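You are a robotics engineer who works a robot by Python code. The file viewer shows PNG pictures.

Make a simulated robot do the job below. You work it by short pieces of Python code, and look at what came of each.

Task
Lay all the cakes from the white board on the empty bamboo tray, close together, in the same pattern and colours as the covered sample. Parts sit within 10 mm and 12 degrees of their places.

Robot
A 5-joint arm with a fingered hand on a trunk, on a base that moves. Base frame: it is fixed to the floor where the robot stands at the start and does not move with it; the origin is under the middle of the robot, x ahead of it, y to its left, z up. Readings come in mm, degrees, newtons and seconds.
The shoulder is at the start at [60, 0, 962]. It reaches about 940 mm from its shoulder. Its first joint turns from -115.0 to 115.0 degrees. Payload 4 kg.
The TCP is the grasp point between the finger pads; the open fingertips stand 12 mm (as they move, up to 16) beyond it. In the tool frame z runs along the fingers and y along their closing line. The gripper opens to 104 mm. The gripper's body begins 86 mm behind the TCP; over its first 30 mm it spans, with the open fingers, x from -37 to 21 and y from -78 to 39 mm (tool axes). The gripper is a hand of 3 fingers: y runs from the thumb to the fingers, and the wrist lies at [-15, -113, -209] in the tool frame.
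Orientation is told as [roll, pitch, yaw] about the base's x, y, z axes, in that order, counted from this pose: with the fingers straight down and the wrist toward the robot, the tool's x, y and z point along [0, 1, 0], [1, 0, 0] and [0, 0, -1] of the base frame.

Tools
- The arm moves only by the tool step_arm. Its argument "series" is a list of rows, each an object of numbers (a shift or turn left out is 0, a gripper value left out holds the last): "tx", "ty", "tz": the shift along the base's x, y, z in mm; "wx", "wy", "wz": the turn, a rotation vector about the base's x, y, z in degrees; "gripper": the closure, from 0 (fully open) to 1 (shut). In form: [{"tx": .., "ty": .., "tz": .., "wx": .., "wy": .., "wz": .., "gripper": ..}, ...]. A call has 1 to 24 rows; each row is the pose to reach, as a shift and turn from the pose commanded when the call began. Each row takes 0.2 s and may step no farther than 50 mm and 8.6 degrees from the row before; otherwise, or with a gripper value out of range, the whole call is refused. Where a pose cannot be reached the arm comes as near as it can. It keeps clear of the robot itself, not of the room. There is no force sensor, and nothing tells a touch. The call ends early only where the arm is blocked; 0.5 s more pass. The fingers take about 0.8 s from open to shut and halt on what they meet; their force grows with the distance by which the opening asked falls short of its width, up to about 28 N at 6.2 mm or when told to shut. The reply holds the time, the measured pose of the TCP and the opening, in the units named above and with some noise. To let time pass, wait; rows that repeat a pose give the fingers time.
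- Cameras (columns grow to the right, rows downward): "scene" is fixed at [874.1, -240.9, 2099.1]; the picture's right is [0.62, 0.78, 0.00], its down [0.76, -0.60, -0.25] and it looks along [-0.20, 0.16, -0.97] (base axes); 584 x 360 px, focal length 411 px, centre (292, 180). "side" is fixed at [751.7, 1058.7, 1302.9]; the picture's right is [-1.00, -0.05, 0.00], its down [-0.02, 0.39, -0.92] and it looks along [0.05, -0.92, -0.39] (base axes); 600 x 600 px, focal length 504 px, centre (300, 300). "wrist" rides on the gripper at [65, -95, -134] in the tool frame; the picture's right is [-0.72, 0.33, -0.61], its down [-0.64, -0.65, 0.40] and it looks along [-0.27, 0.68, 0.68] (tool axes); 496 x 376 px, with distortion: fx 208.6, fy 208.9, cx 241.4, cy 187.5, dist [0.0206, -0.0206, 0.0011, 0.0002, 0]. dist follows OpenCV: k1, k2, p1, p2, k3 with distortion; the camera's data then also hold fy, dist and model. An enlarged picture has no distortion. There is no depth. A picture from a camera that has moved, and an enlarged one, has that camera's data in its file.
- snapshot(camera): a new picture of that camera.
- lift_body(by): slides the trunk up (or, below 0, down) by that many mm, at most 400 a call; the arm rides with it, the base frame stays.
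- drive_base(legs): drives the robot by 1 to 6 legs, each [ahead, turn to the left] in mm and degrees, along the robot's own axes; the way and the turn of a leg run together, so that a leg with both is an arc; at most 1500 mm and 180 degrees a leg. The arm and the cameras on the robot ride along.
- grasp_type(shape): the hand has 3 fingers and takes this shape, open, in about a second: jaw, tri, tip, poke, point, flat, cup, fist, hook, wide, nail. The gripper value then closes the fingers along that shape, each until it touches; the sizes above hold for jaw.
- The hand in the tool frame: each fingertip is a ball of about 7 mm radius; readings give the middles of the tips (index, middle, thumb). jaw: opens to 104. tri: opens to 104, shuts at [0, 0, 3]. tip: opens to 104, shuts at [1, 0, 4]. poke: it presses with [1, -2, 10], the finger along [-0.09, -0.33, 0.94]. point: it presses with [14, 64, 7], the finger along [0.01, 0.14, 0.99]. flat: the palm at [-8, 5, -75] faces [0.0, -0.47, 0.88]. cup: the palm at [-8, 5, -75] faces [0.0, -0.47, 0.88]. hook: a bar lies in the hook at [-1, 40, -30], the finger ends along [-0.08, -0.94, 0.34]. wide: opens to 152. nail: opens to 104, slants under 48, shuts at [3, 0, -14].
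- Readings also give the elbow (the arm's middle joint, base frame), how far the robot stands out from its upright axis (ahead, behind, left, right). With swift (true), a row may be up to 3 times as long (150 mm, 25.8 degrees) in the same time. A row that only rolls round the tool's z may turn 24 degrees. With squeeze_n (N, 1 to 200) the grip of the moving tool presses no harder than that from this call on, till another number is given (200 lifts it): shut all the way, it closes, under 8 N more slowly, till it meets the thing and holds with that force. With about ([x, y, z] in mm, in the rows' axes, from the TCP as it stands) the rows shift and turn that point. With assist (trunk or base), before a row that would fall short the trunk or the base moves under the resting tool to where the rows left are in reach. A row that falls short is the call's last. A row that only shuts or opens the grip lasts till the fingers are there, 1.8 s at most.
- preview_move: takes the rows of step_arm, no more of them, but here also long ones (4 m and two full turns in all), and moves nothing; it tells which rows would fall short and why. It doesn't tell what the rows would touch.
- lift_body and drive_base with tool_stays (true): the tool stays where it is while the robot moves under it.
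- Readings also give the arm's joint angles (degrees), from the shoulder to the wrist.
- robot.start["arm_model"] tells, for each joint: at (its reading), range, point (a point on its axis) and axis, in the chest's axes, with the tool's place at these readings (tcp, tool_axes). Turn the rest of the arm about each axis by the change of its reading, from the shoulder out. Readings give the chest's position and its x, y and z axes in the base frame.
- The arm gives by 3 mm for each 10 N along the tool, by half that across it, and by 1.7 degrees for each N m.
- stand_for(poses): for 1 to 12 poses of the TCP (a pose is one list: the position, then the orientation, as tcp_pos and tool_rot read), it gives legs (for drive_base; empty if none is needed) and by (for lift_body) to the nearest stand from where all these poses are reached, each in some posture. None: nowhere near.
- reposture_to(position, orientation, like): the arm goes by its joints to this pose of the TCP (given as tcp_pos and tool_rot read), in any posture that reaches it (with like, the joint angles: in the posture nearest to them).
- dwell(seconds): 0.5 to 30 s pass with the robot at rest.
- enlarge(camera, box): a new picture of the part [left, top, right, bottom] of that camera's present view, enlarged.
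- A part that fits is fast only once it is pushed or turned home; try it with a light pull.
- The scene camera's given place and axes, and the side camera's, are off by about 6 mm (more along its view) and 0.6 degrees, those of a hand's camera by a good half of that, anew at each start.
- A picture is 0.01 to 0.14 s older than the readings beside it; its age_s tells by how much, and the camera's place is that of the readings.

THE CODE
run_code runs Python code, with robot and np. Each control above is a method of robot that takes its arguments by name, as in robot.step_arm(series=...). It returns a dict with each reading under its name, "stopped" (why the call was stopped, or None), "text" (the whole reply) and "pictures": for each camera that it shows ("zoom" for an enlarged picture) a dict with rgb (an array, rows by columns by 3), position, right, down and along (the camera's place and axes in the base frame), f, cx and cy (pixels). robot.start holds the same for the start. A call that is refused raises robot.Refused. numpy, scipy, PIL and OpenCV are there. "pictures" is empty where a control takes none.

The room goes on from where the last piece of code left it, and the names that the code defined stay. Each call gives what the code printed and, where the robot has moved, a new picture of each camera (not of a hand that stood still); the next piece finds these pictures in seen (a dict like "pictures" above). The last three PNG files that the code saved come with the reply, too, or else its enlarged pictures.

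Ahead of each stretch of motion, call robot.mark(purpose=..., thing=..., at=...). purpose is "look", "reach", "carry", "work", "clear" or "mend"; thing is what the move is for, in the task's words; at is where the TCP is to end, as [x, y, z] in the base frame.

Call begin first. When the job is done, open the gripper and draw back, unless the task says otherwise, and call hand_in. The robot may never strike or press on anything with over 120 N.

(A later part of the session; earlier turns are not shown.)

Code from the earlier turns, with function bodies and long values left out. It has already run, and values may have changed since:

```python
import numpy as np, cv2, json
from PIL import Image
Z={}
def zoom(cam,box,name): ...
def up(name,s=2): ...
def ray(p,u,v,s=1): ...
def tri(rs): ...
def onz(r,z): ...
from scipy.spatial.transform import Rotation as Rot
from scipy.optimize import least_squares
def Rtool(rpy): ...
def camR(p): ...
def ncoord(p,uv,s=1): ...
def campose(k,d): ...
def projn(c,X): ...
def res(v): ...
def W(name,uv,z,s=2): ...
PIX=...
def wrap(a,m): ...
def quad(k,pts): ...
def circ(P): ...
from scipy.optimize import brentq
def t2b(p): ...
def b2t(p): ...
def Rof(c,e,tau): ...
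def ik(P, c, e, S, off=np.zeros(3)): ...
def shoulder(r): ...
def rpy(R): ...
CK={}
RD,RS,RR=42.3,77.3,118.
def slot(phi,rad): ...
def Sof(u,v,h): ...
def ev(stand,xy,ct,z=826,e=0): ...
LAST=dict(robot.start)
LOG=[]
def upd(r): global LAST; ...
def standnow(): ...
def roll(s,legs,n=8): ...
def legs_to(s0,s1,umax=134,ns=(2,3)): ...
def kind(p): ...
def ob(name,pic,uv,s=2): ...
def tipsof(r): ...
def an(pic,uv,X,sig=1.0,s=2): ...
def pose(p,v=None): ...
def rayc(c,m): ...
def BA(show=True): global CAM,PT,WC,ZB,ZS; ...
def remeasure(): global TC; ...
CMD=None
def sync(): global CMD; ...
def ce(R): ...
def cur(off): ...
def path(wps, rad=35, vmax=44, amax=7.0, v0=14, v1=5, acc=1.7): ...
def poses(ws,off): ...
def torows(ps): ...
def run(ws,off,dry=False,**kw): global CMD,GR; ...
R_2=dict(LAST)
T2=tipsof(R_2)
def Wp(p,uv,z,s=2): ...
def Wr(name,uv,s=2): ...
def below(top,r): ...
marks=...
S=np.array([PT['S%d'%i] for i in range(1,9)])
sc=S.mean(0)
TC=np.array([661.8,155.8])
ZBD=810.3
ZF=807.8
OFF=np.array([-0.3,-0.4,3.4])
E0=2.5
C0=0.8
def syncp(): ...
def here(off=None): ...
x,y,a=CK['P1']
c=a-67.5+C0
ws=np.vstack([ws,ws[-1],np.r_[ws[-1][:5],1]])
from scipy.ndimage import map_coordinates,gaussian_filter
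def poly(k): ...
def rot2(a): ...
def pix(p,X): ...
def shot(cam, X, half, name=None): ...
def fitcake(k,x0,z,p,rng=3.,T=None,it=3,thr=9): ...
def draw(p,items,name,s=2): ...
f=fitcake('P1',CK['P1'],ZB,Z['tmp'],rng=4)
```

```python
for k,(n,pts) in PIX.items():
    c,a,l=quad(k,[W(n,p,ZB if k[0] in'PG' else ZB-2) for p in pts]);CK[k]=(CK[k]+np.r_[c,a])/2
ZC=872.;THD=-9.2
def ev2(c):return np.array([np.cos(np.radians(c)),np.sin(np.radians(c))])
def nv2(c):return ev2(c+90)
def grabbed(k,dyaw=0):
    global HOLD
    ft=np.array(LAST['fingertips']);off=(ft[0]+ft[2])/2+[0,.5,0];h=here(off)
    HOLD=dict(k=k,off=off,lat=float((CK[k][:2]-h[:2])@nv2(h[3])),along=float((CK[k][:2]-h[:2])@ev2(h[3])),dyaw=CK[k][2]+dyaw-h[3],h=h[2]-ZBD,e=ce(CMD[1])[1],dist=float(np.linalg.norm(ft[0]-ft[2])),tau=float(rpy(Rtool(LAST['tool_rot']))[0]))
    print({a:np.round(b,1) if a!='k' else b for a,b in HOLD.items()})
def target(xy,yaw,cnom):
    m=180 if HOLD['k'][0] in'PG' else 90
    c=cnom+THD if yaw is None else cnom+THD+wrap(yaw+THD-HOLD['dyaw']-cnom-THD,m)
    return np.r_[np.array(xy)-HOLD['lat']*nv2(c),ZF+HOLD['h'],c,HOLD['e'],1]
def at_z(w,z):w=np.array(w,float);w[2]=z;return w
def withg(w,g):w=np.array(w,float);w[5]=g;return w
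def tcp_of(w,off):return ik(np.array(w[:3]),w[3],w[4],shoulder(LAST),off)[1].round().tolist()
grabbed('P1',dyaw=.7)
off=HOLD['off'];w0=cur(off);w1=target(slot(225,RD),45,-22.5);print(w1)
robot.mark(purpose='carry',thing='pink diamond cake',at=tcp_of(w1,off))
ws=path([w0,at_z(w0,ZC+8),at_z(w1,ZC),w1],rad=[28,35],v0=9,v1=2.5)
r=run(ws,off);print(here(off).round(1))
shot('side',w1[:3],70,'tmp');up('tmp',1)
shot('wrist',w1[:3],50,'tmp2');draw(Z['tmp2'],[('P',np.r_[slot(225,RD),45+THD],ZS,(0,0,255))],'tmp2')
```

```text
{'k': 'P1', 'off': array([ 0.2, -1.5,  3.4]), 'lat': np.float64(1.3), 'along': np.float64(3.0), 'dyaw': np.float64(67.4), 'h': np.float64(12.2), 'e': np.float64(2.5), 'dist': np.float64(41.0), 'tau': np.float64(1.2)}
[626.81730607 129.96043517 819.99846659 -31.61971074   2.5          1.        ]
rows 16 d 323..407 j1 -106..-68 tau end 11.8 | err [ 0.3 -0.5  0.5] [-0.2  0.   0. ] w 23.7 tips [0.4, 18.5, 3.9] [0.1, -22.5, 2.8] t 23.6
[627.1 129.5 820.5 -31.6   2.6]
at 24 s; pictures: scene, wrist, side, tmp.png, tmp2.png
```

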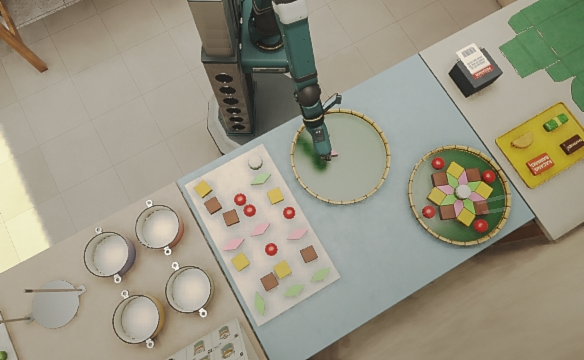

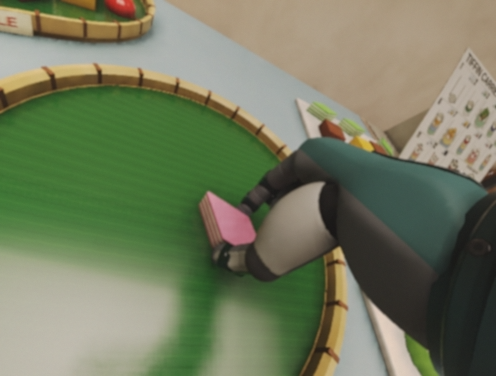

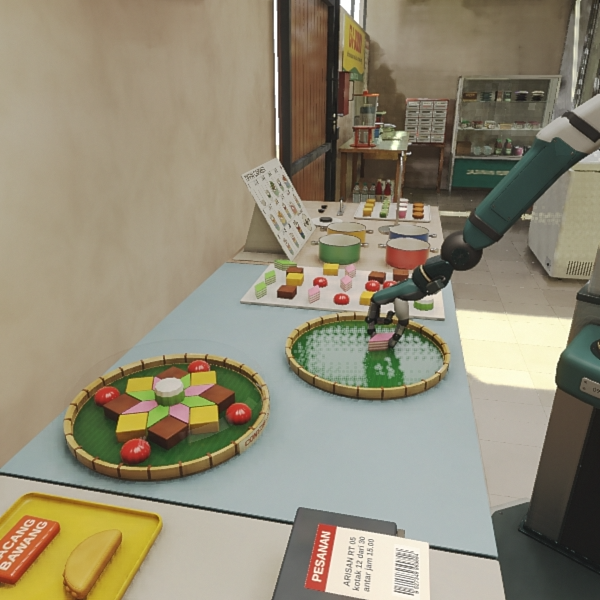

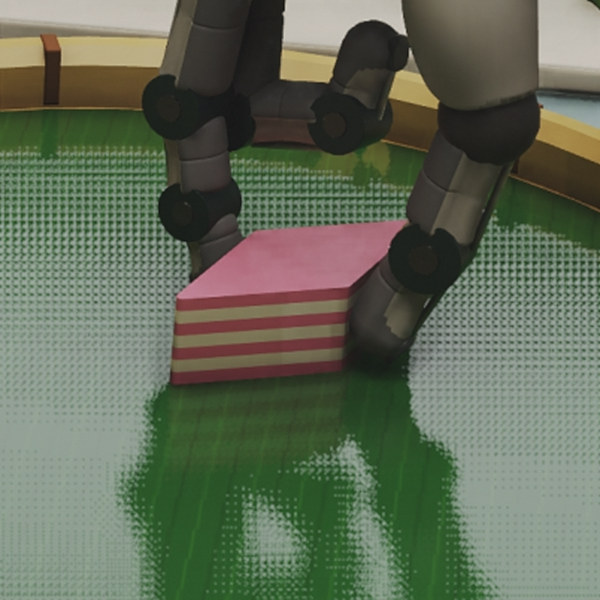

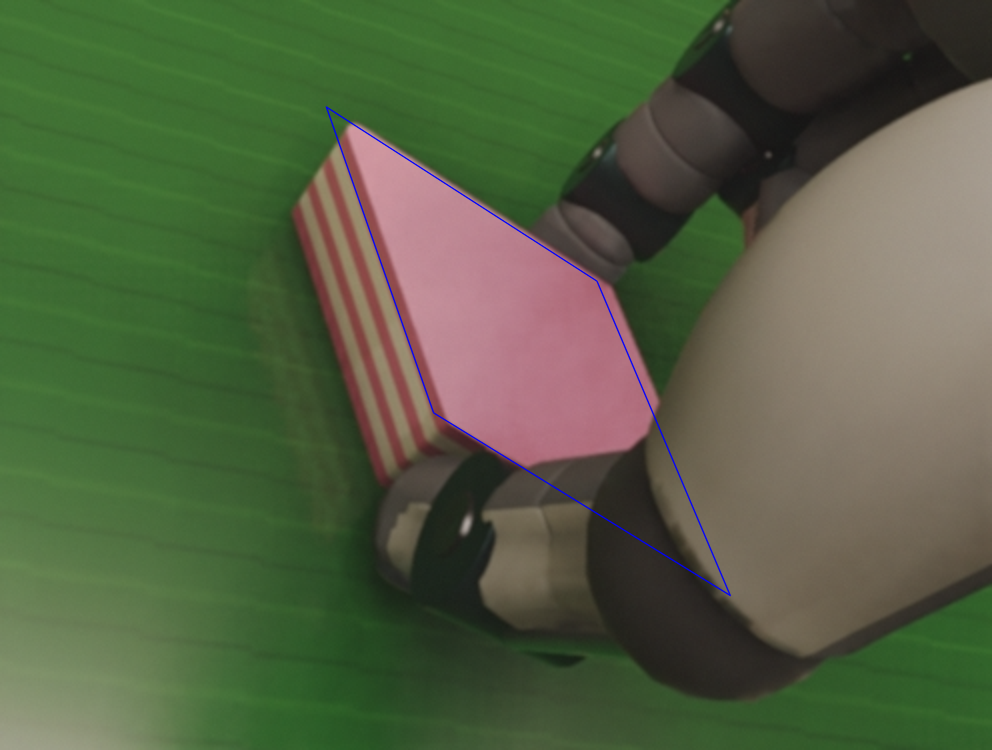

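```python
def blend(f=.5):
    CMD[0]=CMD[0]+f*(np.array(LAST['tcp_pos'])-CMD[0])
    d=Rot.from_matrix(Rtool(LAST['tool_rot'])@CMD[1].T).as_rotvec();CMD[1]=Rot.from_rotvec(f*d).as_matrix()@CMD[1]
def release(g,up=16):
    off=HOLD['off'];w0=cur(off);w=withg(w0,g)
    robot.mark(purpose='clear',thing=NAME[HOLD['k'][0]],at=tcp_of(w,off))
    return run([w],off)
NAME=dict(P='pink diamond cake',G='green diamond cake',Y='yellow square cake',B='brown square cake',R='red cake',W='white and green round cake')
def pickpose(k,cnom,h=12,e=None,g=None,along=0,lat=0):
    x,y,a=CK[k];e=1.5 if e is None else e
    if k[0] in'PG':
        cs=[cnom+THD+wrap(a+s-cnom-THD,180) for s in(67.5,112.5)];c=min(cs,key=lambda c:abs(c-cnom-THD))
    elif k[0] in'YB':c=cnom+THD+wrap(a-cnom-THD,90)
    else:c=cnom+THD
    g=(.63 if k[0] in'PG' else .52) if g is None else g
    return np.r_[np.array([x,y])+along*ev2(c)+lat*nv2(c),ZBD+h,c,e,g]
def pick(k,cnom,dry=False,lift=True,sq=4,via=None,**kw):
    w1=pickpose(k,cnom,**kw);w0=cur(OFF)
    wp=[w0];rad=[]
    if w0[2]<ZC-15:wp.append(at_z(w0,ZC));rad.append(22)
    if via is not None:wp.append(via);rad.append(80)
    wp+=[at_z(w1,ZC),w1];rad.append(24)
    ws=path(wp,rad=rad,v0=10,v1=2)
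    ws=np.vstack([ws,ws[-1],withg(ws[-1],1)])
    if dry:return run(ws,OFF,dry=True)
    robot.mark(purpose='reach',thing=NAME[k[0]],at=tcp_of(w1,OFF))
    run(ws,OFF,squeeze_n=sq);blend();grabbed(k)
    h=here(HOLD['off']);shot('wrist',h[:3],50,'grip')
    draw(Z['grip'],[(k,np.r_[h[:2]+HOLD['lat']*nv2(h[3]),CK[k][2]],{'P':ZB,'G':ZB,'Y':ZB-2,'B':ZB-2,'R':ZBD+5,'W':ZBD+26}[k[0]],(0,0,255))],'grip',1)
def traycheck(items,name='tray',half=105):
    p=shot('scene',np.r_[TC,ZS],half,name);out=[]
    for k,phi in items:
        x0=np.r_[slot(phi,RD if k[0] in'PG' else RS),phi+THD+(0 if k[0] in'PG' else 45)];z=ZS if k[0] in'PG' else ZS-2
        f=fitcake(k,x0,z,p,rng=4.5,it=4);out.append((k,x0,z,(0,0,255)))
        if f is None:print(k,phi,'not seen');continue
        d=f[0]-x0;GOT[phi]=f[0];print(k,phi,'radial %.1f tangential %.1f turn %.1f'%(d[:2]@ev2(phi+THD),d[:2]@nv2(phi+THD),d[2]),f[1])
    draw(p,out,name)
GOT={}
release(.68)
pick('G1',-24,h=13.5,e=0,g=.64,along=1.2)
traycheck([('P',225)])
```

```text
rows 1 d 323..323 j1 -68..-68 tau end 11.8 | err [ 0.2 -0.6  0.2] [-0.1 -0.  -0.1] w 31.3 tips [-0.3, 23.6, 4.5] [-0.4, -25.3, 3.4] t 25.1
rows 16 d 325..404 j1 -93..-68 tau end -6.9 | err [-0.1 -0.8  0.7] [-0.2 -0.1  0.2] w 24.9 tips [-0.3, 19.2, 3.9] [-0.3, -22.2, 2.8] t 29.2
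{'k': 'G1', 'off': array([-0.3, -1. ,  3.4]), 'lat': np.float64(0.7), 'along': np.float64(-0.9), 'dyaw': np.float64(112.3), 'h': np.float64(14.2), 'e': np.float64(0.1), 'dist': np.float64(41.4), 'tau': np.float64(-7.1)}
P 225 radial 1.1 tangential 1.2 turn -0.8 [14, 14, 14, 14]
at 29 s; pictures: scene, wrist, side, grip.png, tray.png
```

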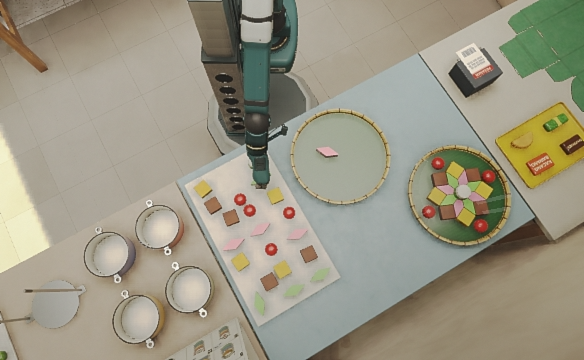

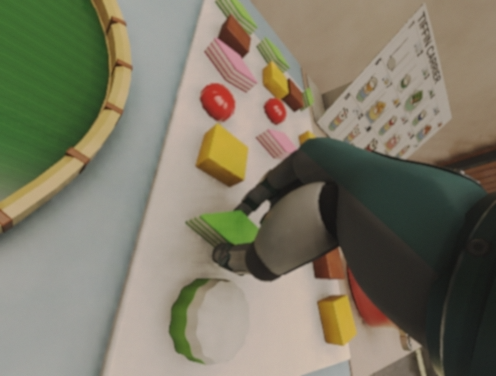

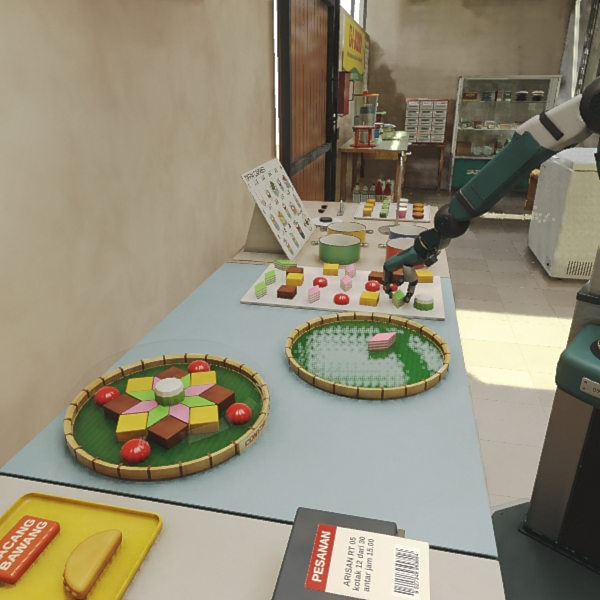

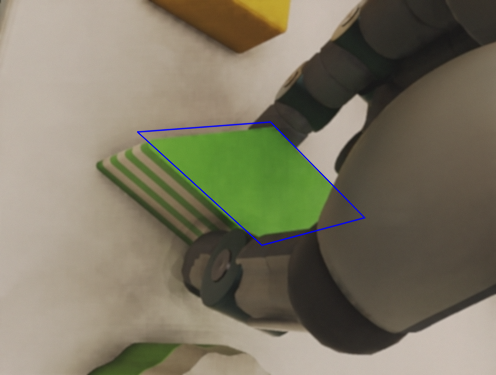

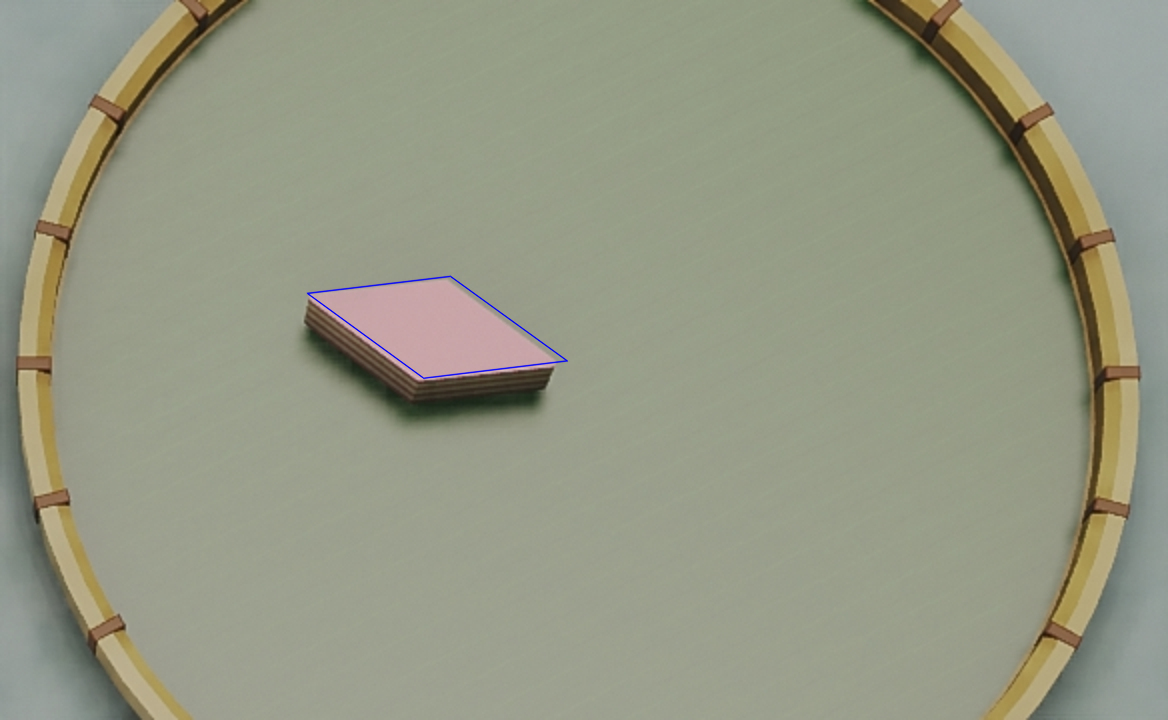

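```python
def fitcake(k,x0,z,p,rng=3.,it=3,thr=9):
    im=gaussian_filter(p['rgb'].astype(float),(.7,.7,0));x=np.array(x0,float);Pg=poly(k);cam=pose(p)[0]
    def samp(q,zz):
        uv=pix(p,np.c_[q,np.full(len(q),zz)])-.5;ok=(uv[:,0]>0)&(uv[:,1]>0)&(uv[:,0]<im.shape[1]-1)&(uv[:,1]<im.shape[0]-1)
        return np.stack([map_coordinates(im[...,c],uv[:,::-1].T,order=1,mode='nearest') for c in range(3)],1),ok
    def iscol(c):
        r,g,b=c
        return {'P':r>g*1.12 and b>g*.98 and r>100,'G':g>r*1.1 and g>b*1.25 and g>85,'Y':b<g*.6 and r>g and g>85,'B':r>g*1.3 and g>b*1.0 and 50<r<200}[k[0]]
    for itn in range(it):
        V=Pg@rot2(x[2]).T+x[:2];E=[]
        for i in range(4):
            a,b=V[i],V[(i+1)%4];t=(b-a)/np.linalg.norm(b-a);n=np.array([t[1],-t[0]])
            sl=(cam[:2]-a)@n/(cam[2]-z)
            zz=z-3.1 if(k[0] in'PG' and sl>0 and kind(p)=='wrist') else z
            if k[0] in'YB' and sl<0:zz=z-.4
            for s in np.linspace(.14,.88,16):
                ds=np.arange(-rng,rng+.01,.1);q=a+(b-a)*s+ds[:,None]*n;c,ok=samp(q,zz)
                if not ok.all() or not iscol(c[:4].mean(0)):continue
                g=np.linalg.norm(c[6:]-c[:-6],axis=1);pk=[j for j in range(1,len(g)-1) if g[j]>=g[j-1] and g[j]>=g[j+1] and g[j]>max(thr,(.6 if zz<z-1 else .3)*g.max())]
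                if pk:E.append((i,q[pk[0]+3]))
        if len(E)<8:return None
        def rs(y):
            V=Pg@rot2(y[2]).T+y[:2];o=[]
            for i,q in E:
                t=V[(i+1)%4]-V[i];t/=np.linalg.norm(t);o.append((q-V[i])@[t[1],-t[0]]-y[3])
            return np.r_[o,(y[3]+.1)*1.5,(y[:3]-x0)*.02]
        o=least_squares(rs,np.r_[x,-.1],loss='cauchy',f_scale=.3 if itn else 1.);x=o.x[:3];rng=max(2.,rng*.7)
    inl=np.abs(o.fun[:len(E)])<.6
    return x,[int(sum(1 for (i,q),m in zip(E,inl) if m and i==j)) for j in range(4)],round(float(o.x[3]),2)
def inhand(apply=True):
    k=HOLD['k'];h=here(HOLD['off']);x0=np.r_[h[:2]+HOLD['lat']*nv2(h[3]),h[3]+HOLD['dyaw']];z=ZB if k[0] in'PG' else ZB-2
    f=fitcake(k,x0,z,Z['grip'],rng=4.5,it=4)
    if f is None:print('no fit');return
    d=f[0]-x0;print('in hand: along %.1f lat %.1f turn %.1f'%(d[:2]@ev2(h[3]),d[:2]@nv2(h[3]),d[2]),f[1:])
    draw(Z['grip'],[(k,f[0],z,(0,0,255))],'grip',2)
    if apply:HOLD['dyaw']+=d[2];HOLD['lat']+=.5*d[:2]@nv2(h[3])
    return f
f=inhand()
print(fitcake('Y2',CK['Y2'],ZB-2,shot('wrist',np.r_[CK['Y2'][:2],ZB],45)),CK['Y2'])
p=shot('scene',np.r_[CK['G1'][:2],ZB],70,'tmp');draw(p,[('G',f[0],ZB,(0,0,255)),('W',CK['W'],ZBD+26,(0,0,255))],'tmp')
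```

```text
in hand: along 0.6 lat -1.0 turn 1.4 ([16, 4, 11, 16], -1.0)
(array([636.07374295, -96.04099868, -14.54909741]), [15, 16, 16, 16], 0.26) [635.56194987 -93.60337291 -15.1960033 ]
at 29 s; pictures: grip.png, tmp.png
```

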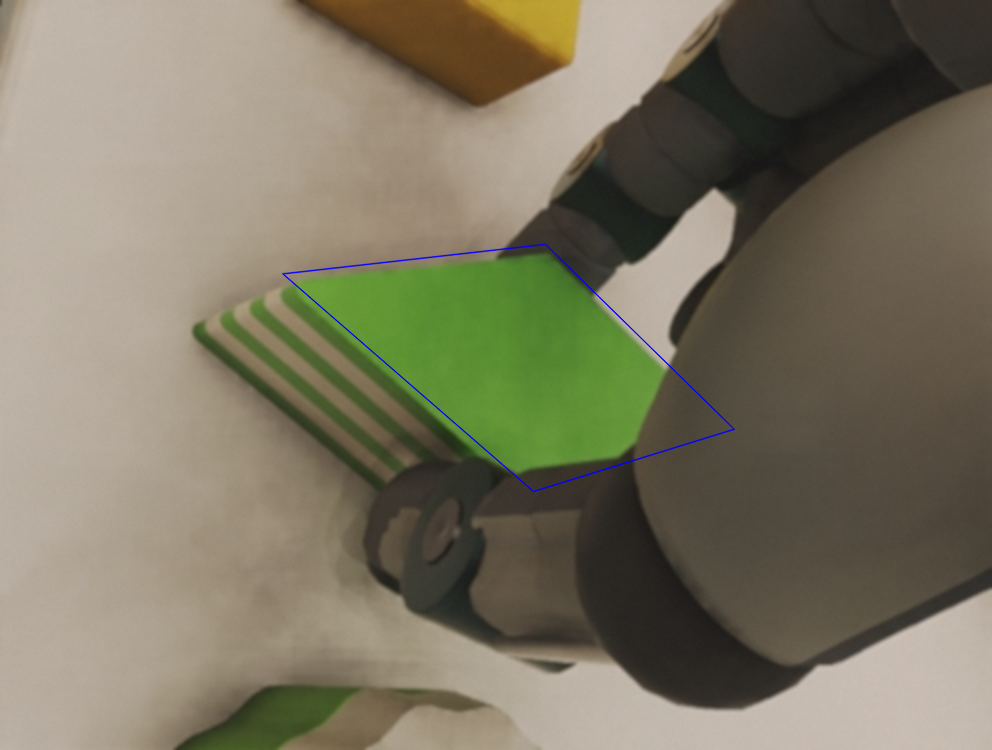

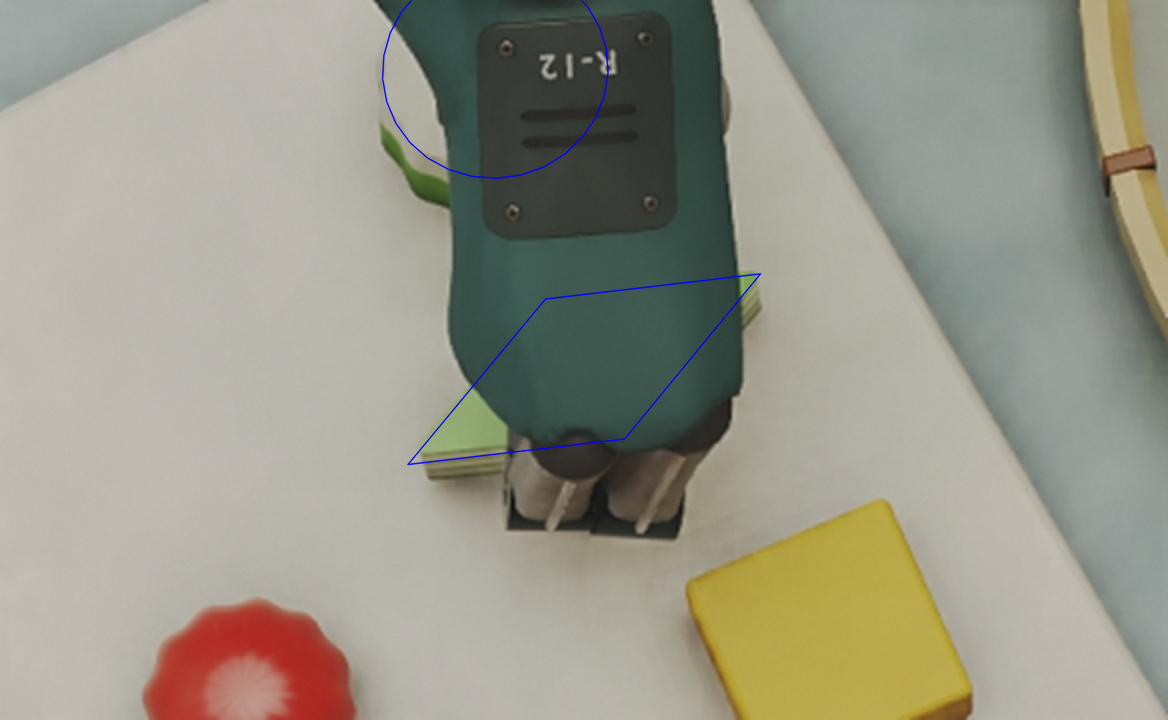

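```python
def chestT(r):
    a=r['chest axes'][0];return np.array(r['chest position'],float),Rot.from_euler('z',np.arctan2(a[1],a[0])).as_matrix()
def handway(legs,xy):
    s0=standnow();rel=rot2(-s0[2])@(b2t(xy)-s0[:2]);tr=roll(s0,legs,4)
    return np.array([s[:2]+rot2(s[2])@rel for s in tr]).round().astype(int).tolist()
def drive(legs):
    p0,Ra=chestT(LAST);r=upd(robot.drive_base(legs=legs));p1,Rb=chestT(r);D=Rb@Ra.T
    CMD[0]=p1+D@(CMD[0]-p0);CMD[1]=D@CMD[1]
    print('drove',legs,'stand',standnow().round(1),'err',(np.array(r['tcp_pos'])-CMD[0]).round(1),'w',r['grip_width'],'t',r['clock'])
    if r['stopped']:raise RuntimeError(r['text'])
lg=legs_to(standnow(),np.array([124,-255,90.]),umax=130);print(lg,handway(lg,slot(225,RD)+[-40,-60]))
for s in[(124,-255,90),(124,-290,90)]:print(s,ev(s,slot(180,RD),67.5))
for s in[(128,-520,90),(128,-545,90),(128,-560,70)]:print(s,ev(s,CK['G4'][:2],54.9))
for s in[(128,-200,90),(128,-240,90)]:print(s,ev(s,slot(0,RD),67.5),ev(s,CK['P2'][:2],19.1))
for s in[(128,330,90),(128,380,90)]:print(s,ev(s,slot(45,RD),-22.5))
```

```text
[[-173.9, 42.1], [-302.4, -12.0]] [[552, 208], [527, 247], [496, 282], [459, 310], [486, 216], [508, 121], [525, 25], [537, -72]]
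(124, -255, 90) {'tau': -18.3, 'j1': np.float64(-45.1), 'd': 529}
(124, -290, 90) {'tau': -16.5, 'j1': np.float64(-43.2), 'd': 556}
(128, -520, 90) {'tau': -31.6, 'j1': np.float64(-69.9), 'd': 676}
(128, -545, 90) {'tau': -29.7, 'j1': np.float64(-68.4), 'd': 688}
(128, -560, 70) {'tau': -27.7, 'j1': np.float64(-46.8), 'd': 680}
(128, -200, 90) {'tau': -26.0, 'j1': np.float64(-52.7), 'd': 540} {'tau': -5.4, 'j1': np.float64(-78.0), 'd': 564}
(128, -240, 90) {'tau': -23.4, 'j1': np.float64(-50.3), 'd': 570} {'tau': -3.0, 'j1': np.float64(-74.9), 'd': 574}
(128, 330, 90) {'tau': 7.2, 'j1': np.float64(-103.1), 'd': 427}
(128, 380, 90) {'tau': 3.6, 'j1': np.float64(-107.8), 'd': 442}
at 29 s; pictures: none, as the robot has not moved
```

```python
ZD=886.
def c_for_tau(P,tau,e,off):
    S=shoulder(LAST);az=np.degrees(np.arctan2(P[1]-S[1],P[0]-S[0]))
    return brentq(lambda c:ik(np.array(P),c,e,S,off)[2]['tau']-tau,az-42,az+42)
def lift_to(uv,tau,off,z=ZD,g=None):
    w0=cur(off);P=np.r_[t2b(uv),z];w1=np.r_[P,c_for_tau(P,tau,w0[4],off),w0[4],w0[5] if g is None else g]
    run(path([w0,at_z(w0,z-5),w1],rad=[28],v0=9,v1=14),off)
def place(xy,yaw,cnom,side=None,dz=-.3,dry=False,mark=True):
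    off=HOLD['off'];w0=cur(off);w1=target(xy,yaw,cnom);w1[2]+=dz
    wa=w1.copy()
    if side is not None:wa[:2]+=side
    wp=[w0];rad=[]
    if w0[2]<ZC-15:wp.append(at_z(w0,ZC+8));rad.append(28)
    wp+=[at_z(wa,ZC),wa];rad.append(28)
    if side is not None:wp.append(w1);rad.append(4)
    ws=path(wp,rad=rad,v0=9 if w0[2]<ZC-15 else 14,v1=1.6)
    if dry:return run(ws,off,dry=True)
    if mark:robot.mark(purpose='carry',thing=NAME[HOLD['k'][0]],at=tcp_of(w1,off))
    run(ws,off);print('tilt change',round(rpy(Rtool(LAST['tool_rot']))[0]-HOLD['tau'],1))
def tdir(a):return ev2(a+THD)
def markcarry(xy):robot.mark(purpose='carry',thing=NAME[HOLD['k'][0]],at=[float(round(xy[0])),float(round(xy[1])),round(ZF+HOLD['h']+3)])
markcarry(slot(180,RD))
lift_to((650,170),-9,HOLD['off'])
print(handway(lg,cur(HOLD['off'])[:2]))
drive(lg)
place(slot(180,RD),0,67.5,side=5*tdir(112.5),mark=False)
w=cur(HOLD['off'])
shot('side',w[:3],70,'tmp');draw(Z['tmp'],[('G',np.r_[slot(180,RD),THD],ZS,(0,0,255))],'tmp',1)
traycheck([('P',225),('G',180)])
```

```text
rows 9 d 398..418 j1 -93..-71 tau end -9.0 | err [-0.6 -0.3 -2.2] [-0.2 -0.2 -0. ] w 24.6 tips [-0.3, 19.2, 3.9] [-0.3, -22.2, 2.8] t 31.8
[[631, 228], [601, 282], [562, 330], [515, 369], [545, 272], [570, 174], [590, 74], [605, -26]]
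drove [[-173.9, 42.1], [-302.4, -12.0]] stand [ 131.2 -260.9   90.8] err [ 1.1 -2.1 -1.6] w 24.5 t 35.9
rows 14 d 422..537 j1 -70..-45 tau end -16.6 | err [ 1.4 -3.5  0.7] [-0.  -0.  -0.3] w 24.5 tips [-0.3, 19.2, 3.9] [0.8, -20.8, 2.8] t 39.1
tilt change -9.5
P 225 radial 0.7 tangential 2.4 turn -0.5 [16, 16, 16, 16]
G 180 radial -2.0 tangential 2.3 turn -2.1 [16, 16, 14, 4]
at 39 s; pictures: scene, wrist, side, tmp.png, tray.png
```

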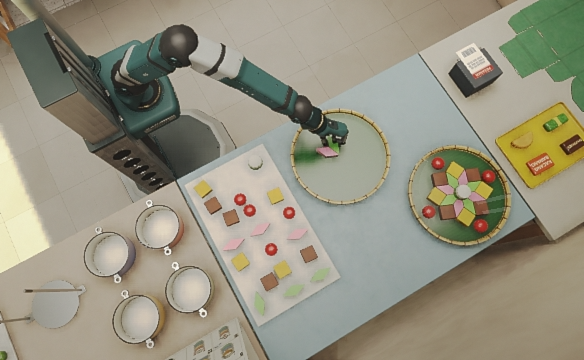

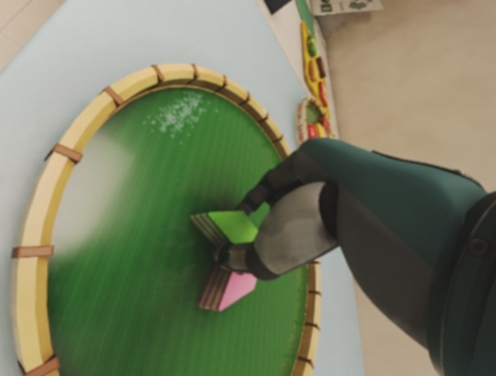

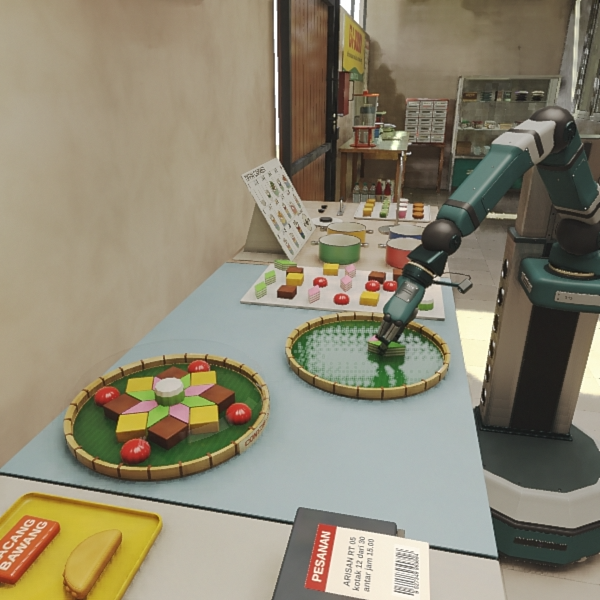

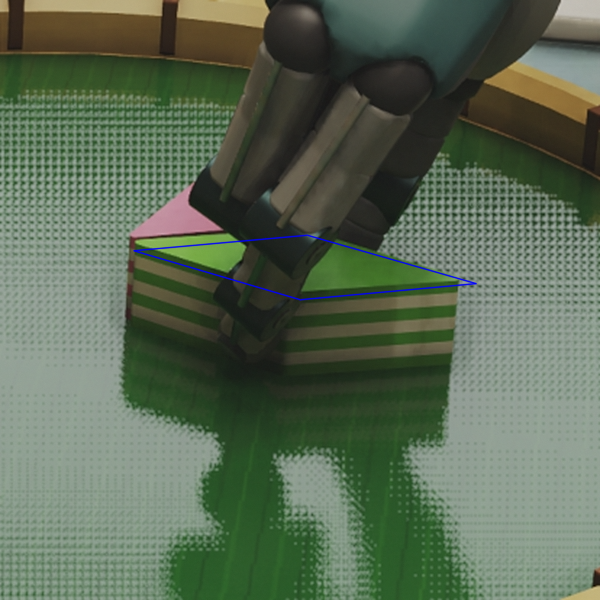

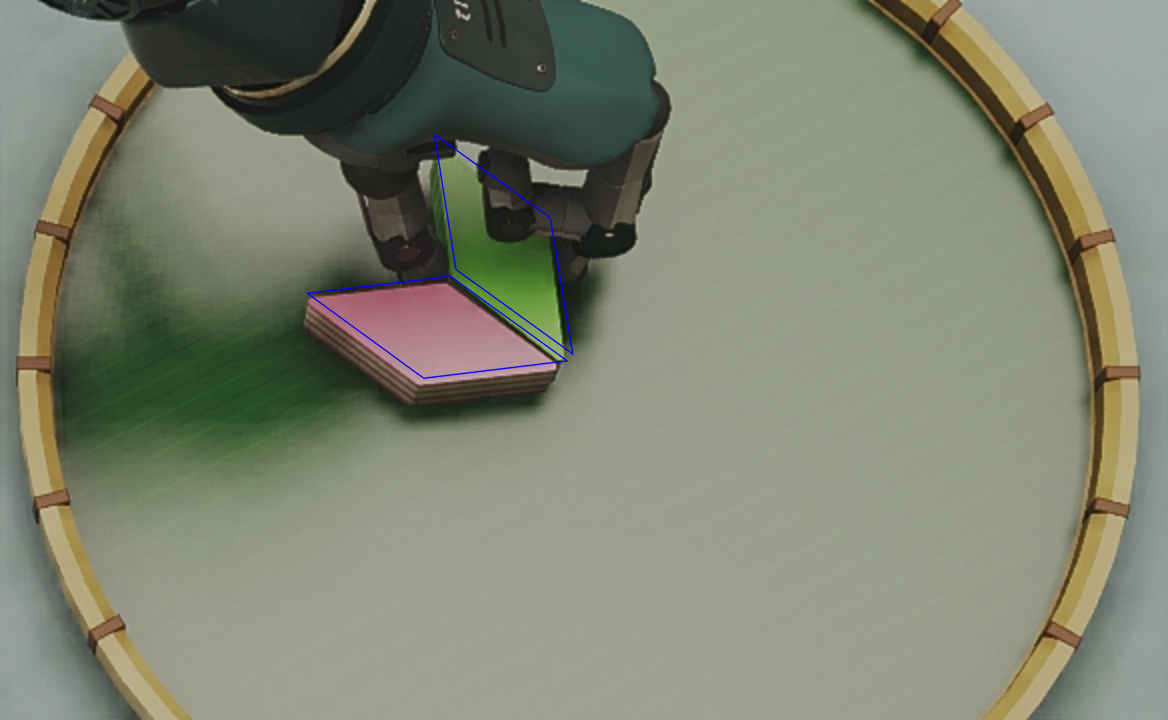

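```python
TC0=TC.copy();TC=TC0+t2b((1.0,-1.7))
blend(1.0)
off=HOLD['off'];w=cur(off);w[:2]+=t2b((-1.0,0.9));w[3]+=2;w[2]=ZF+HOLD['h']
robot.mark(purpose='clear',thing=NAME['G'],at=tcp_of(at_z(w,ZD),off))
P=np.r_[t2b((690,215)),ZD];w1=np.r_[P,c_for_tau(P,-20,0,off),0,.63]
ws=np.vstack([w,withg(w,.69),path([withg(w,.69),withg(at_z(w,ZD-5),.69),w1],rad=[25],v0=7,v1=12)])
run(ws,off)
traycheck([('P',225),('G',180)])
for s in[(130,-480,90),(130,-500,90),(130,-520,90)]:print(s,ev(s,CK['G4'][:2],47))
for s in[(130,-160,90),(130,-200,90),(130,-240,90)]:print(s,ev(s,slot(0,RD),59.5),ev(s,CK['P2'][:2],19.1+6))
print(LAST['robot x, y, heading'],LAST['chest position'],standnow())
```

```text
rows 10 d 528..586 j1 -54..-45 tau end -20.0 | err [-1.4  0.9 -2.8] [-0.1 -0.   0.3] w 35.6 tips [0.8, 26.0, 4.1] [-0.5, -27.3, 3.3] t 42.2
P 225 not seen
G 180 not seen
(130, -480, 90) {'tau': -25.7, 'j1': np.float64(-72.9), 'd': 674}
(130, -500, 90) {'tau': -24.3, 'j1': np.float64(-71.6), 'd': 683}
(130, -520, 90) {'tau': -23.0, 'j1': np.float64(-70.4), 'd': 692}
(130, -160, 90) {'tau': -21.0, 'j1': np.float64(-56.0), 'd': 525} {'tau': -12.3, 'j1': np.float64(-80.7), 'd': 550}
(130, -200, 90) {'tau': -18.5, 'j1': np.float64(-53.3), 'd': 552} {'tau': -9.8, 'j1': np.float64(-77.6), 'd': 560}
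(130, -240, 90) {'tau': -16.3, 'j1': np.float64(-50.9), 'd': 579} {'tau': -7.3, 'j1': np.float64(-74.5), 'd': 571}
[88.9, -283.4, 81.5] [87.6, -278.9, 961.4] [ 131.06400007 -261.30671229   90.7644246 ]
at 42 s; pictures: scene, wrist, side, tray.png
```

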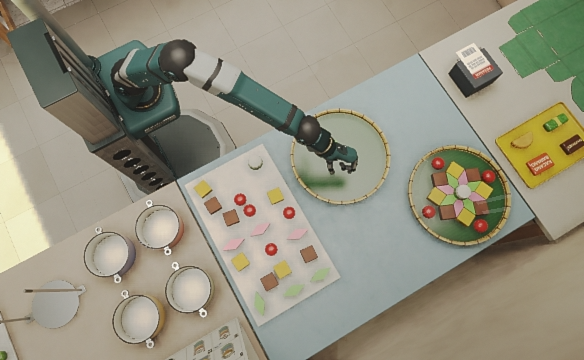

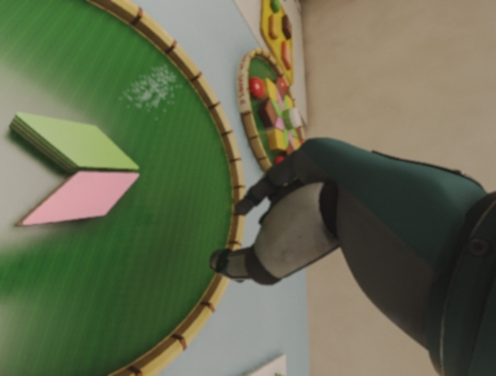

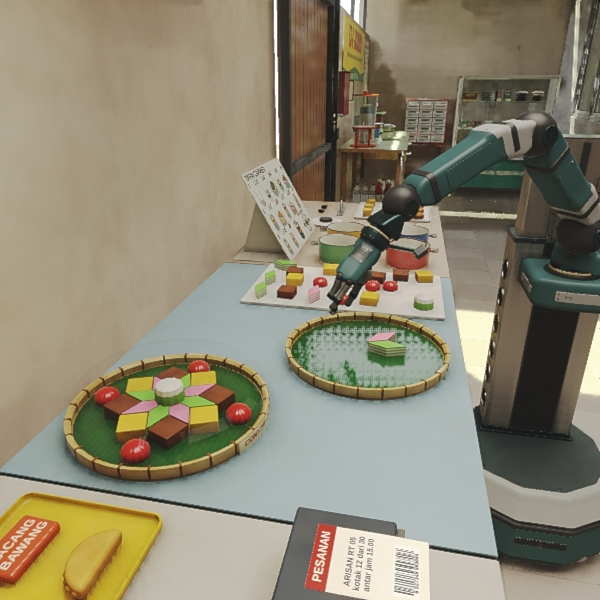

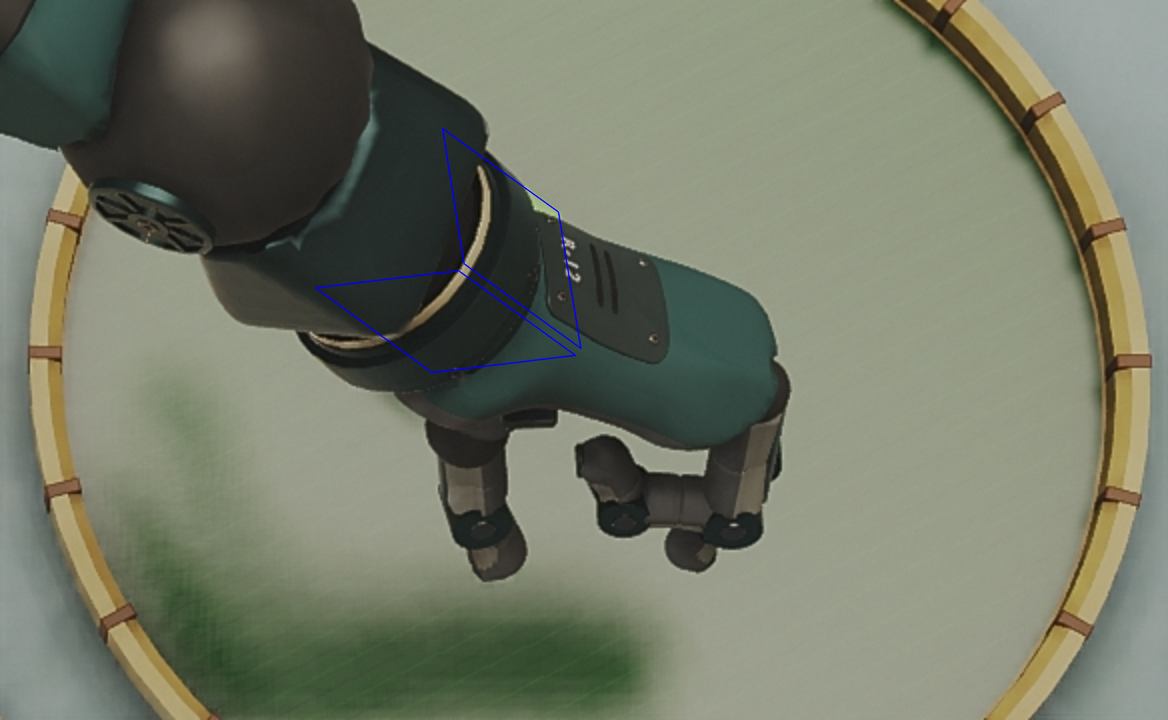

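```python
def pickpose(k,cnom,h=12,e=None,g=None,along=0,lat=0,beta=0):
    x,y,a=CK[k];e=1.5 if e is None else e
    if k[0] in'PG':
        cs=[cnom+THD+wrap(a+s-cnom-THD,180) for s in(67.5-beta,112.5+beta)];c=min(cs,key=lambda c:abs(c-cnom-THD))
    elif k[0] in'YB':c=cnom+THD+wrap(a-cnom-THD,90)+beta
    else:c=cnom+THD
    g=(.63 if k[0] in'PG' else .52) if g is None else g
    return np.r_[np.array([x,y])+along*ev2(c)+lat*nv2(c),ZBD+h,c,e,g]
def gripshot():
    k=HOLD['k'];h=here(HOLD['off']);shot('wrist',h[:3],50,'grip')
    if k[0] in'PGYB':return inhand()
    draw(Z['grip'],[(k,np.r_[h[:2]+HOLD['lat']*nv2(h[3]),0],ZBD+(5 if k[0]=='R' else 26),(0,0,255))],'grip',2)
def pick(k,cnom,dry=False,sq=4,via=None,two=False,mark=True,**kw):
    w1=pickpose(k,cnom,**kw);w0=cur(OFF)
    wp=[w0];rad=[]
    if w0[2]<ZC-15:wp.append(at_z(w0,ZC));rad.append(22)
    if via is not None:wp.append(via);rad.append(80)
    wp+=[at_z(w1,ZC),at_z(w1,ZB+12) if two else w1];rad.append(20 if two else 24)
    ws=path(wp,rad=rad,v0=10,v1=3 if two else 2)
    if dry:return run(ws,OFF,dry=True)
    if mark:robot.mark(purpose='reach',thing=NAME[k[0]],at=tcp_of(w1,OFF))
    if two:
        run(ws,OFF);blend(.75);ws=path([cur(OFF),at_z(w1,ZB+6),w1],rad=3,v0=7,v1=2.5)
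    ws=np.vstack([ws,ws[-1],withg(ws[-1],1)])
    run(ws,OFF,squeeze_n=sq);blend();grabbed(k);gripshot()
def markreach(k):robot.mark(purpose='reach',thing=NAME[k[0]],at=[float(round(CK[k][0])),float(round(CK[k][1])),826])
markreach('G4')
drive([[-219,-1.5]])
pick('G4',47,beta=8,two=True,mark=False,h=12.5,e=1,g=.61)
traycheck([('P',225),('G',180)])
```

```text
drove [[-219, -1.5]] stand [ 132.4 -485.6   89.1] err [-1.6  3.5 -2. ] w 35.6 t 43.9
rows 12 d 587..673 j1 -71..-54 tau end -25.7 | err [ 0.5  3.9 -3. ] [-0.1  0.   0.4] w 37.4 tips [0.0, 27.0, 3.7] [0.1, -28.7, 2.9] t 46.7
rows 6 d 669..670 j1 -71..-71 tau end -25.7 | err [-3.9  2.1  0.1] [ 0.  -0.1  0. ] w 25.0 tips [0.2, 20.6, 5.3] [0.3, -21.2, 2.4] t 48.7
{'k': 'G4', 'off': array([0.2, 0.2, 3.8]), 'lat': np.float64(-4.3), 'along': np.float64(1.2), 'dyaw': np.float64(-59.5), 'h': np.float64(11.9), 'e': np.float64(1.1), 'dist': np.float64(41.9), 'tau': np.float64(-25.7)}
in hand: along -0.8 lat 3.7 turn 2.0 ([9, 5, 8, 4], -1.16)
P 225 radial 0.2 tangential 0.5 turn -0.5 [16, 16, 16, 16]
G 180 radial -0.3 tangential -0.5 turn -0.5 [16, 16, 16, 16]
at 49 s; pictures: scene, wrist, side, grip.png, tray.png
```

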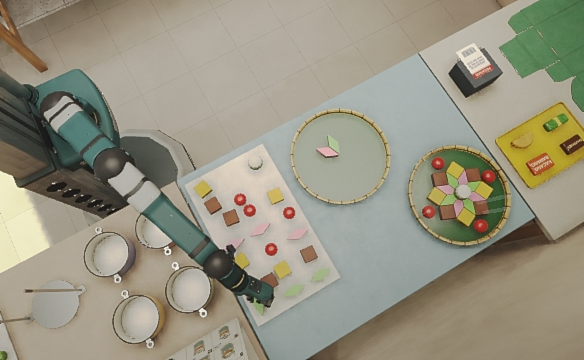

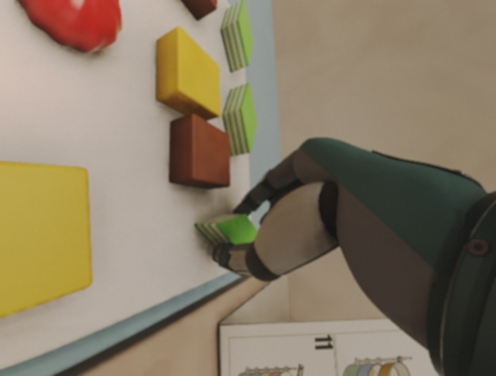

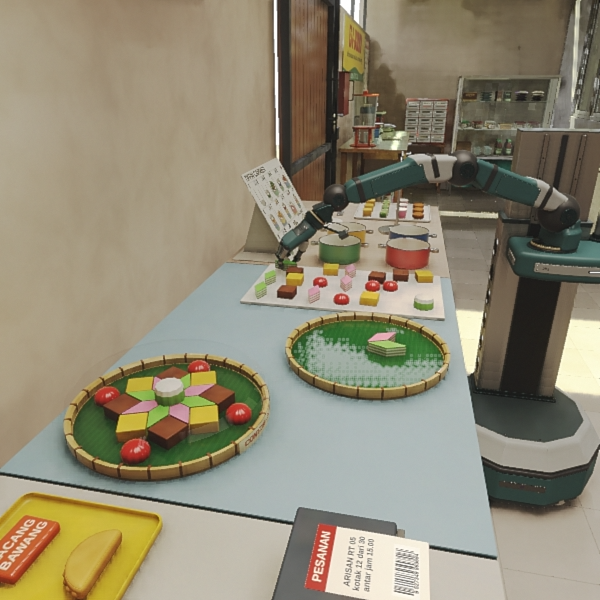

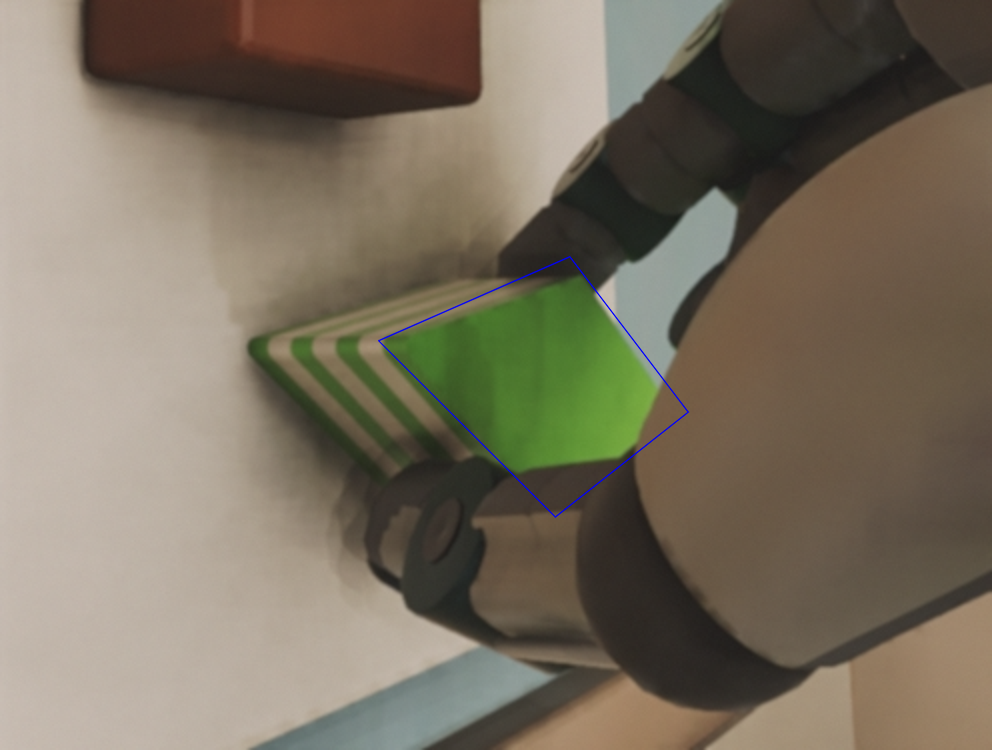

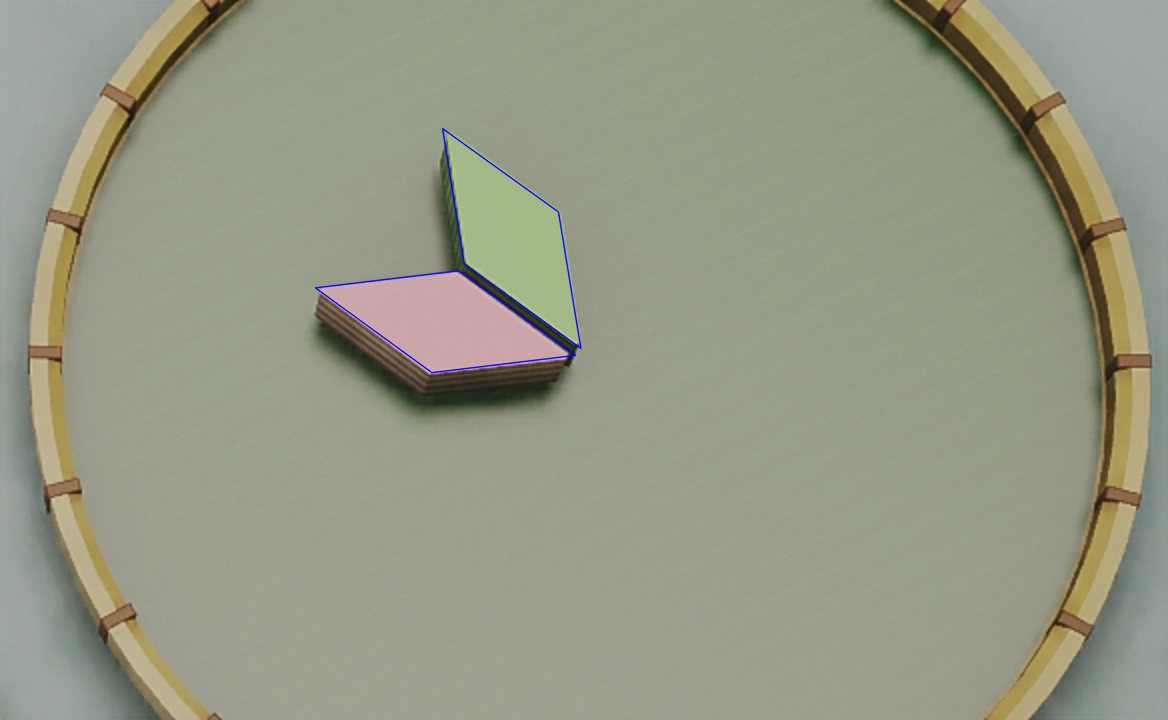

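```python
am=robot.start['arm_model']
def fk(r):
    q=np.array(r['joint angles'])-am['at'];P=np.array(am['tcp'],float);R=np.array(am['tool_axes']).T
    for j in range(6,-1,-1):
        ax=np.array(am['axis'][j])
        if np.linalg.norm(ax)<.5:continue
        Q=Rot.from_rotvec(ax/np.linalg.norm(ax)*np.radians(q[j])).as_matrix();p=np.array(am['point'][j]);P=p+Q@(P-p);R=Q@R
    C=np.array(r['chest axes']).T
    return np.array(r['chest position'])+C@P
for r in LOG:print(r['clock'],r['tcp_pos'],(np.array(r['tcp_pos'])-fk(r)).round(1),r['chest position'],np.round(r['chest axes'][2],4),round(np.degrees(np.arctan2(*r['chest axes'][0][1::-1])),2),r['robot x, y, heading'],r['joint angles'])
h=here(HOLD['off']);x=np.r_[h[:2]+HOLD['lat']*nv2(h[3]),h[3]+HOLD['dyaw']]
draw(shot('scene',h[:3],60),[('G',x,ZB,(0,0,255)),('G',CK['G4'],ZB,(255,0,0))],'tmp')
draw(shot('side',h[:3],90),[('G',x,ZB,(0,0,255)),('G',CK['G4'],ZB,(255,0,0))],'tmp2')
```

```text
4.3 [786.1, 56.8, 1019.0] [ 0.   0.9 -0.3] [152.1, 191.7, 962.5] [0.0002 0.0002 1.    ] 50.71 [150.1, 195.8, 50.5] [69.1, 20.8, 0.0, 81.3, 0.0, 41.0, -0.2]
5.2 [785.6, 57.0, 1019.3] [-0.4  0.7 -1.1] [151.8, 191.3, 962.5] [0.0001 0.     1.    ] 50.69 [150.0, 195.7, 50.5] [69.0, 20.7, 0.0, 81.3, 0.0, 41.0, -0.2]
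17.2 [499.2, -180.3, 865.9] [ 0.5  0.3 -0.5] [151.8, 191.4, 962.5] [0. 0. 1.] 50.7 [150.0, 195.7, 50.5] [106.1, 13.6, 0.0, 118.3, 0.0, 10.9, 2.7]
19.9 [495.1, -178.1, 825.9] [-0.6  0.7 -0.1] [151.8, 191.3, 962.5] [ 0.     -0.0001  1.    ] 50.7 [150.0, 195.7, 50.5] [106.2, 17.2, 0.0, 122.3, 0.0, 1.3, 1.8]
23.6 [627.8, 128.0, 823.8] [ 0.1  1.  -0.4] [151.8, 191.4, 962.6] [0. 0. 1.] 50.7 [150.0, 195.7, 50.5] [68.1, 8.6, 0.0, 137.1, 0.0, -6.7, 17.9]
25.1 [627.7, 127.9, 823.5] [-0.   0.9 -0.6] [151.8, 191.4, 962.5] [0. 0. 1.] 50.7 [150.0, 195.7, 50.5] [68.1, 8.6, 0.0, 137.1, 0.0, -6.7, 17.9]
29.2 [565.5, -96.8, 827.8] [0.5 0.1 0.2] [151.8, 191.3, 962.5] [ 0.     -0.0001  1.    ] 50.7 [150.0, 195.7, 50.5] [93.3, 15.6, 0.0, 123.3, 0.0, 3.4, -11.7]
31.8 [669.3, 64.2, 887.1] [-1.1  1.1 -1.1] [151.7, 191.4, 962.5] [-0.0001  0.0001  1.    ] 50.7 [150.0, 195.7, 50.5] [71.3, 10.1, 0.0, 118.8, 0.0, 12.9, -14.9]
35.9 [598.8, -123.7, 886.6] [ 0.  -1.1  0.3] [87.8, -278.5, 961.4] [0.0002 0.0007 1.    ] 81.56 [88.9, -283.4, 81.5] [71.3, 10.2, 0.0, 118.7, 0.0, 13.1, -14.8]
39.1 [621.1, 160.5, 825.5] [-0.7 -1.4  1.4] [87.6, -279.0, 961.4] [0. 0. 1.] 81.56 [88.9, -283.4, 81.5] [45.4, 34.9, 0.0, 93.3, 0.0, 11.6, -26.3]
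42.2 [713.6, 104.5, 886.2] [ 0.3 -1.7 -0.7] [87.6, -278.9, 961.4] [0.     0.0001 1.    ] 81.56 [88.9, -283.4, 81.5] [53.3, 37.2, 0.0, 78.6, 0.0, 22.8, -31.2]
43.9 [689.9, -133.3, 887.4] [-0.3  0.7  0.2] [53.1, -500.5, 961.8] [0.0002 0.0005 1.    ] 79.87 [50.5, -499.3, 79.8] [53.3, 37.2, 0.0, 78.6, 0.0, 22.7, -31.2]
46.7 [862.6, -328.9, 844.1] [1.6 1.1 0.8] [53.1, -500.9, 961.8] [0.0002 0.     1.    ] 79.89 [50.5, -499.3, 79.8] [71.2, 60.6, 0.0, 45.0, 0.0, 29.6, -38.2]
48.7 [858.2, -330.7, 825.8] [-1.2  2.2 -1. ] [53.1, -500.9, 961.8] [0.0002 0.     1.    ] 79.89 [50.5, -499.3, 79.8] [71.4, 60.8, 0.0, 47.4, 0.0, 26.8, -38.0]
at 49 s; pictures: tmp.png, tmp2.png
```

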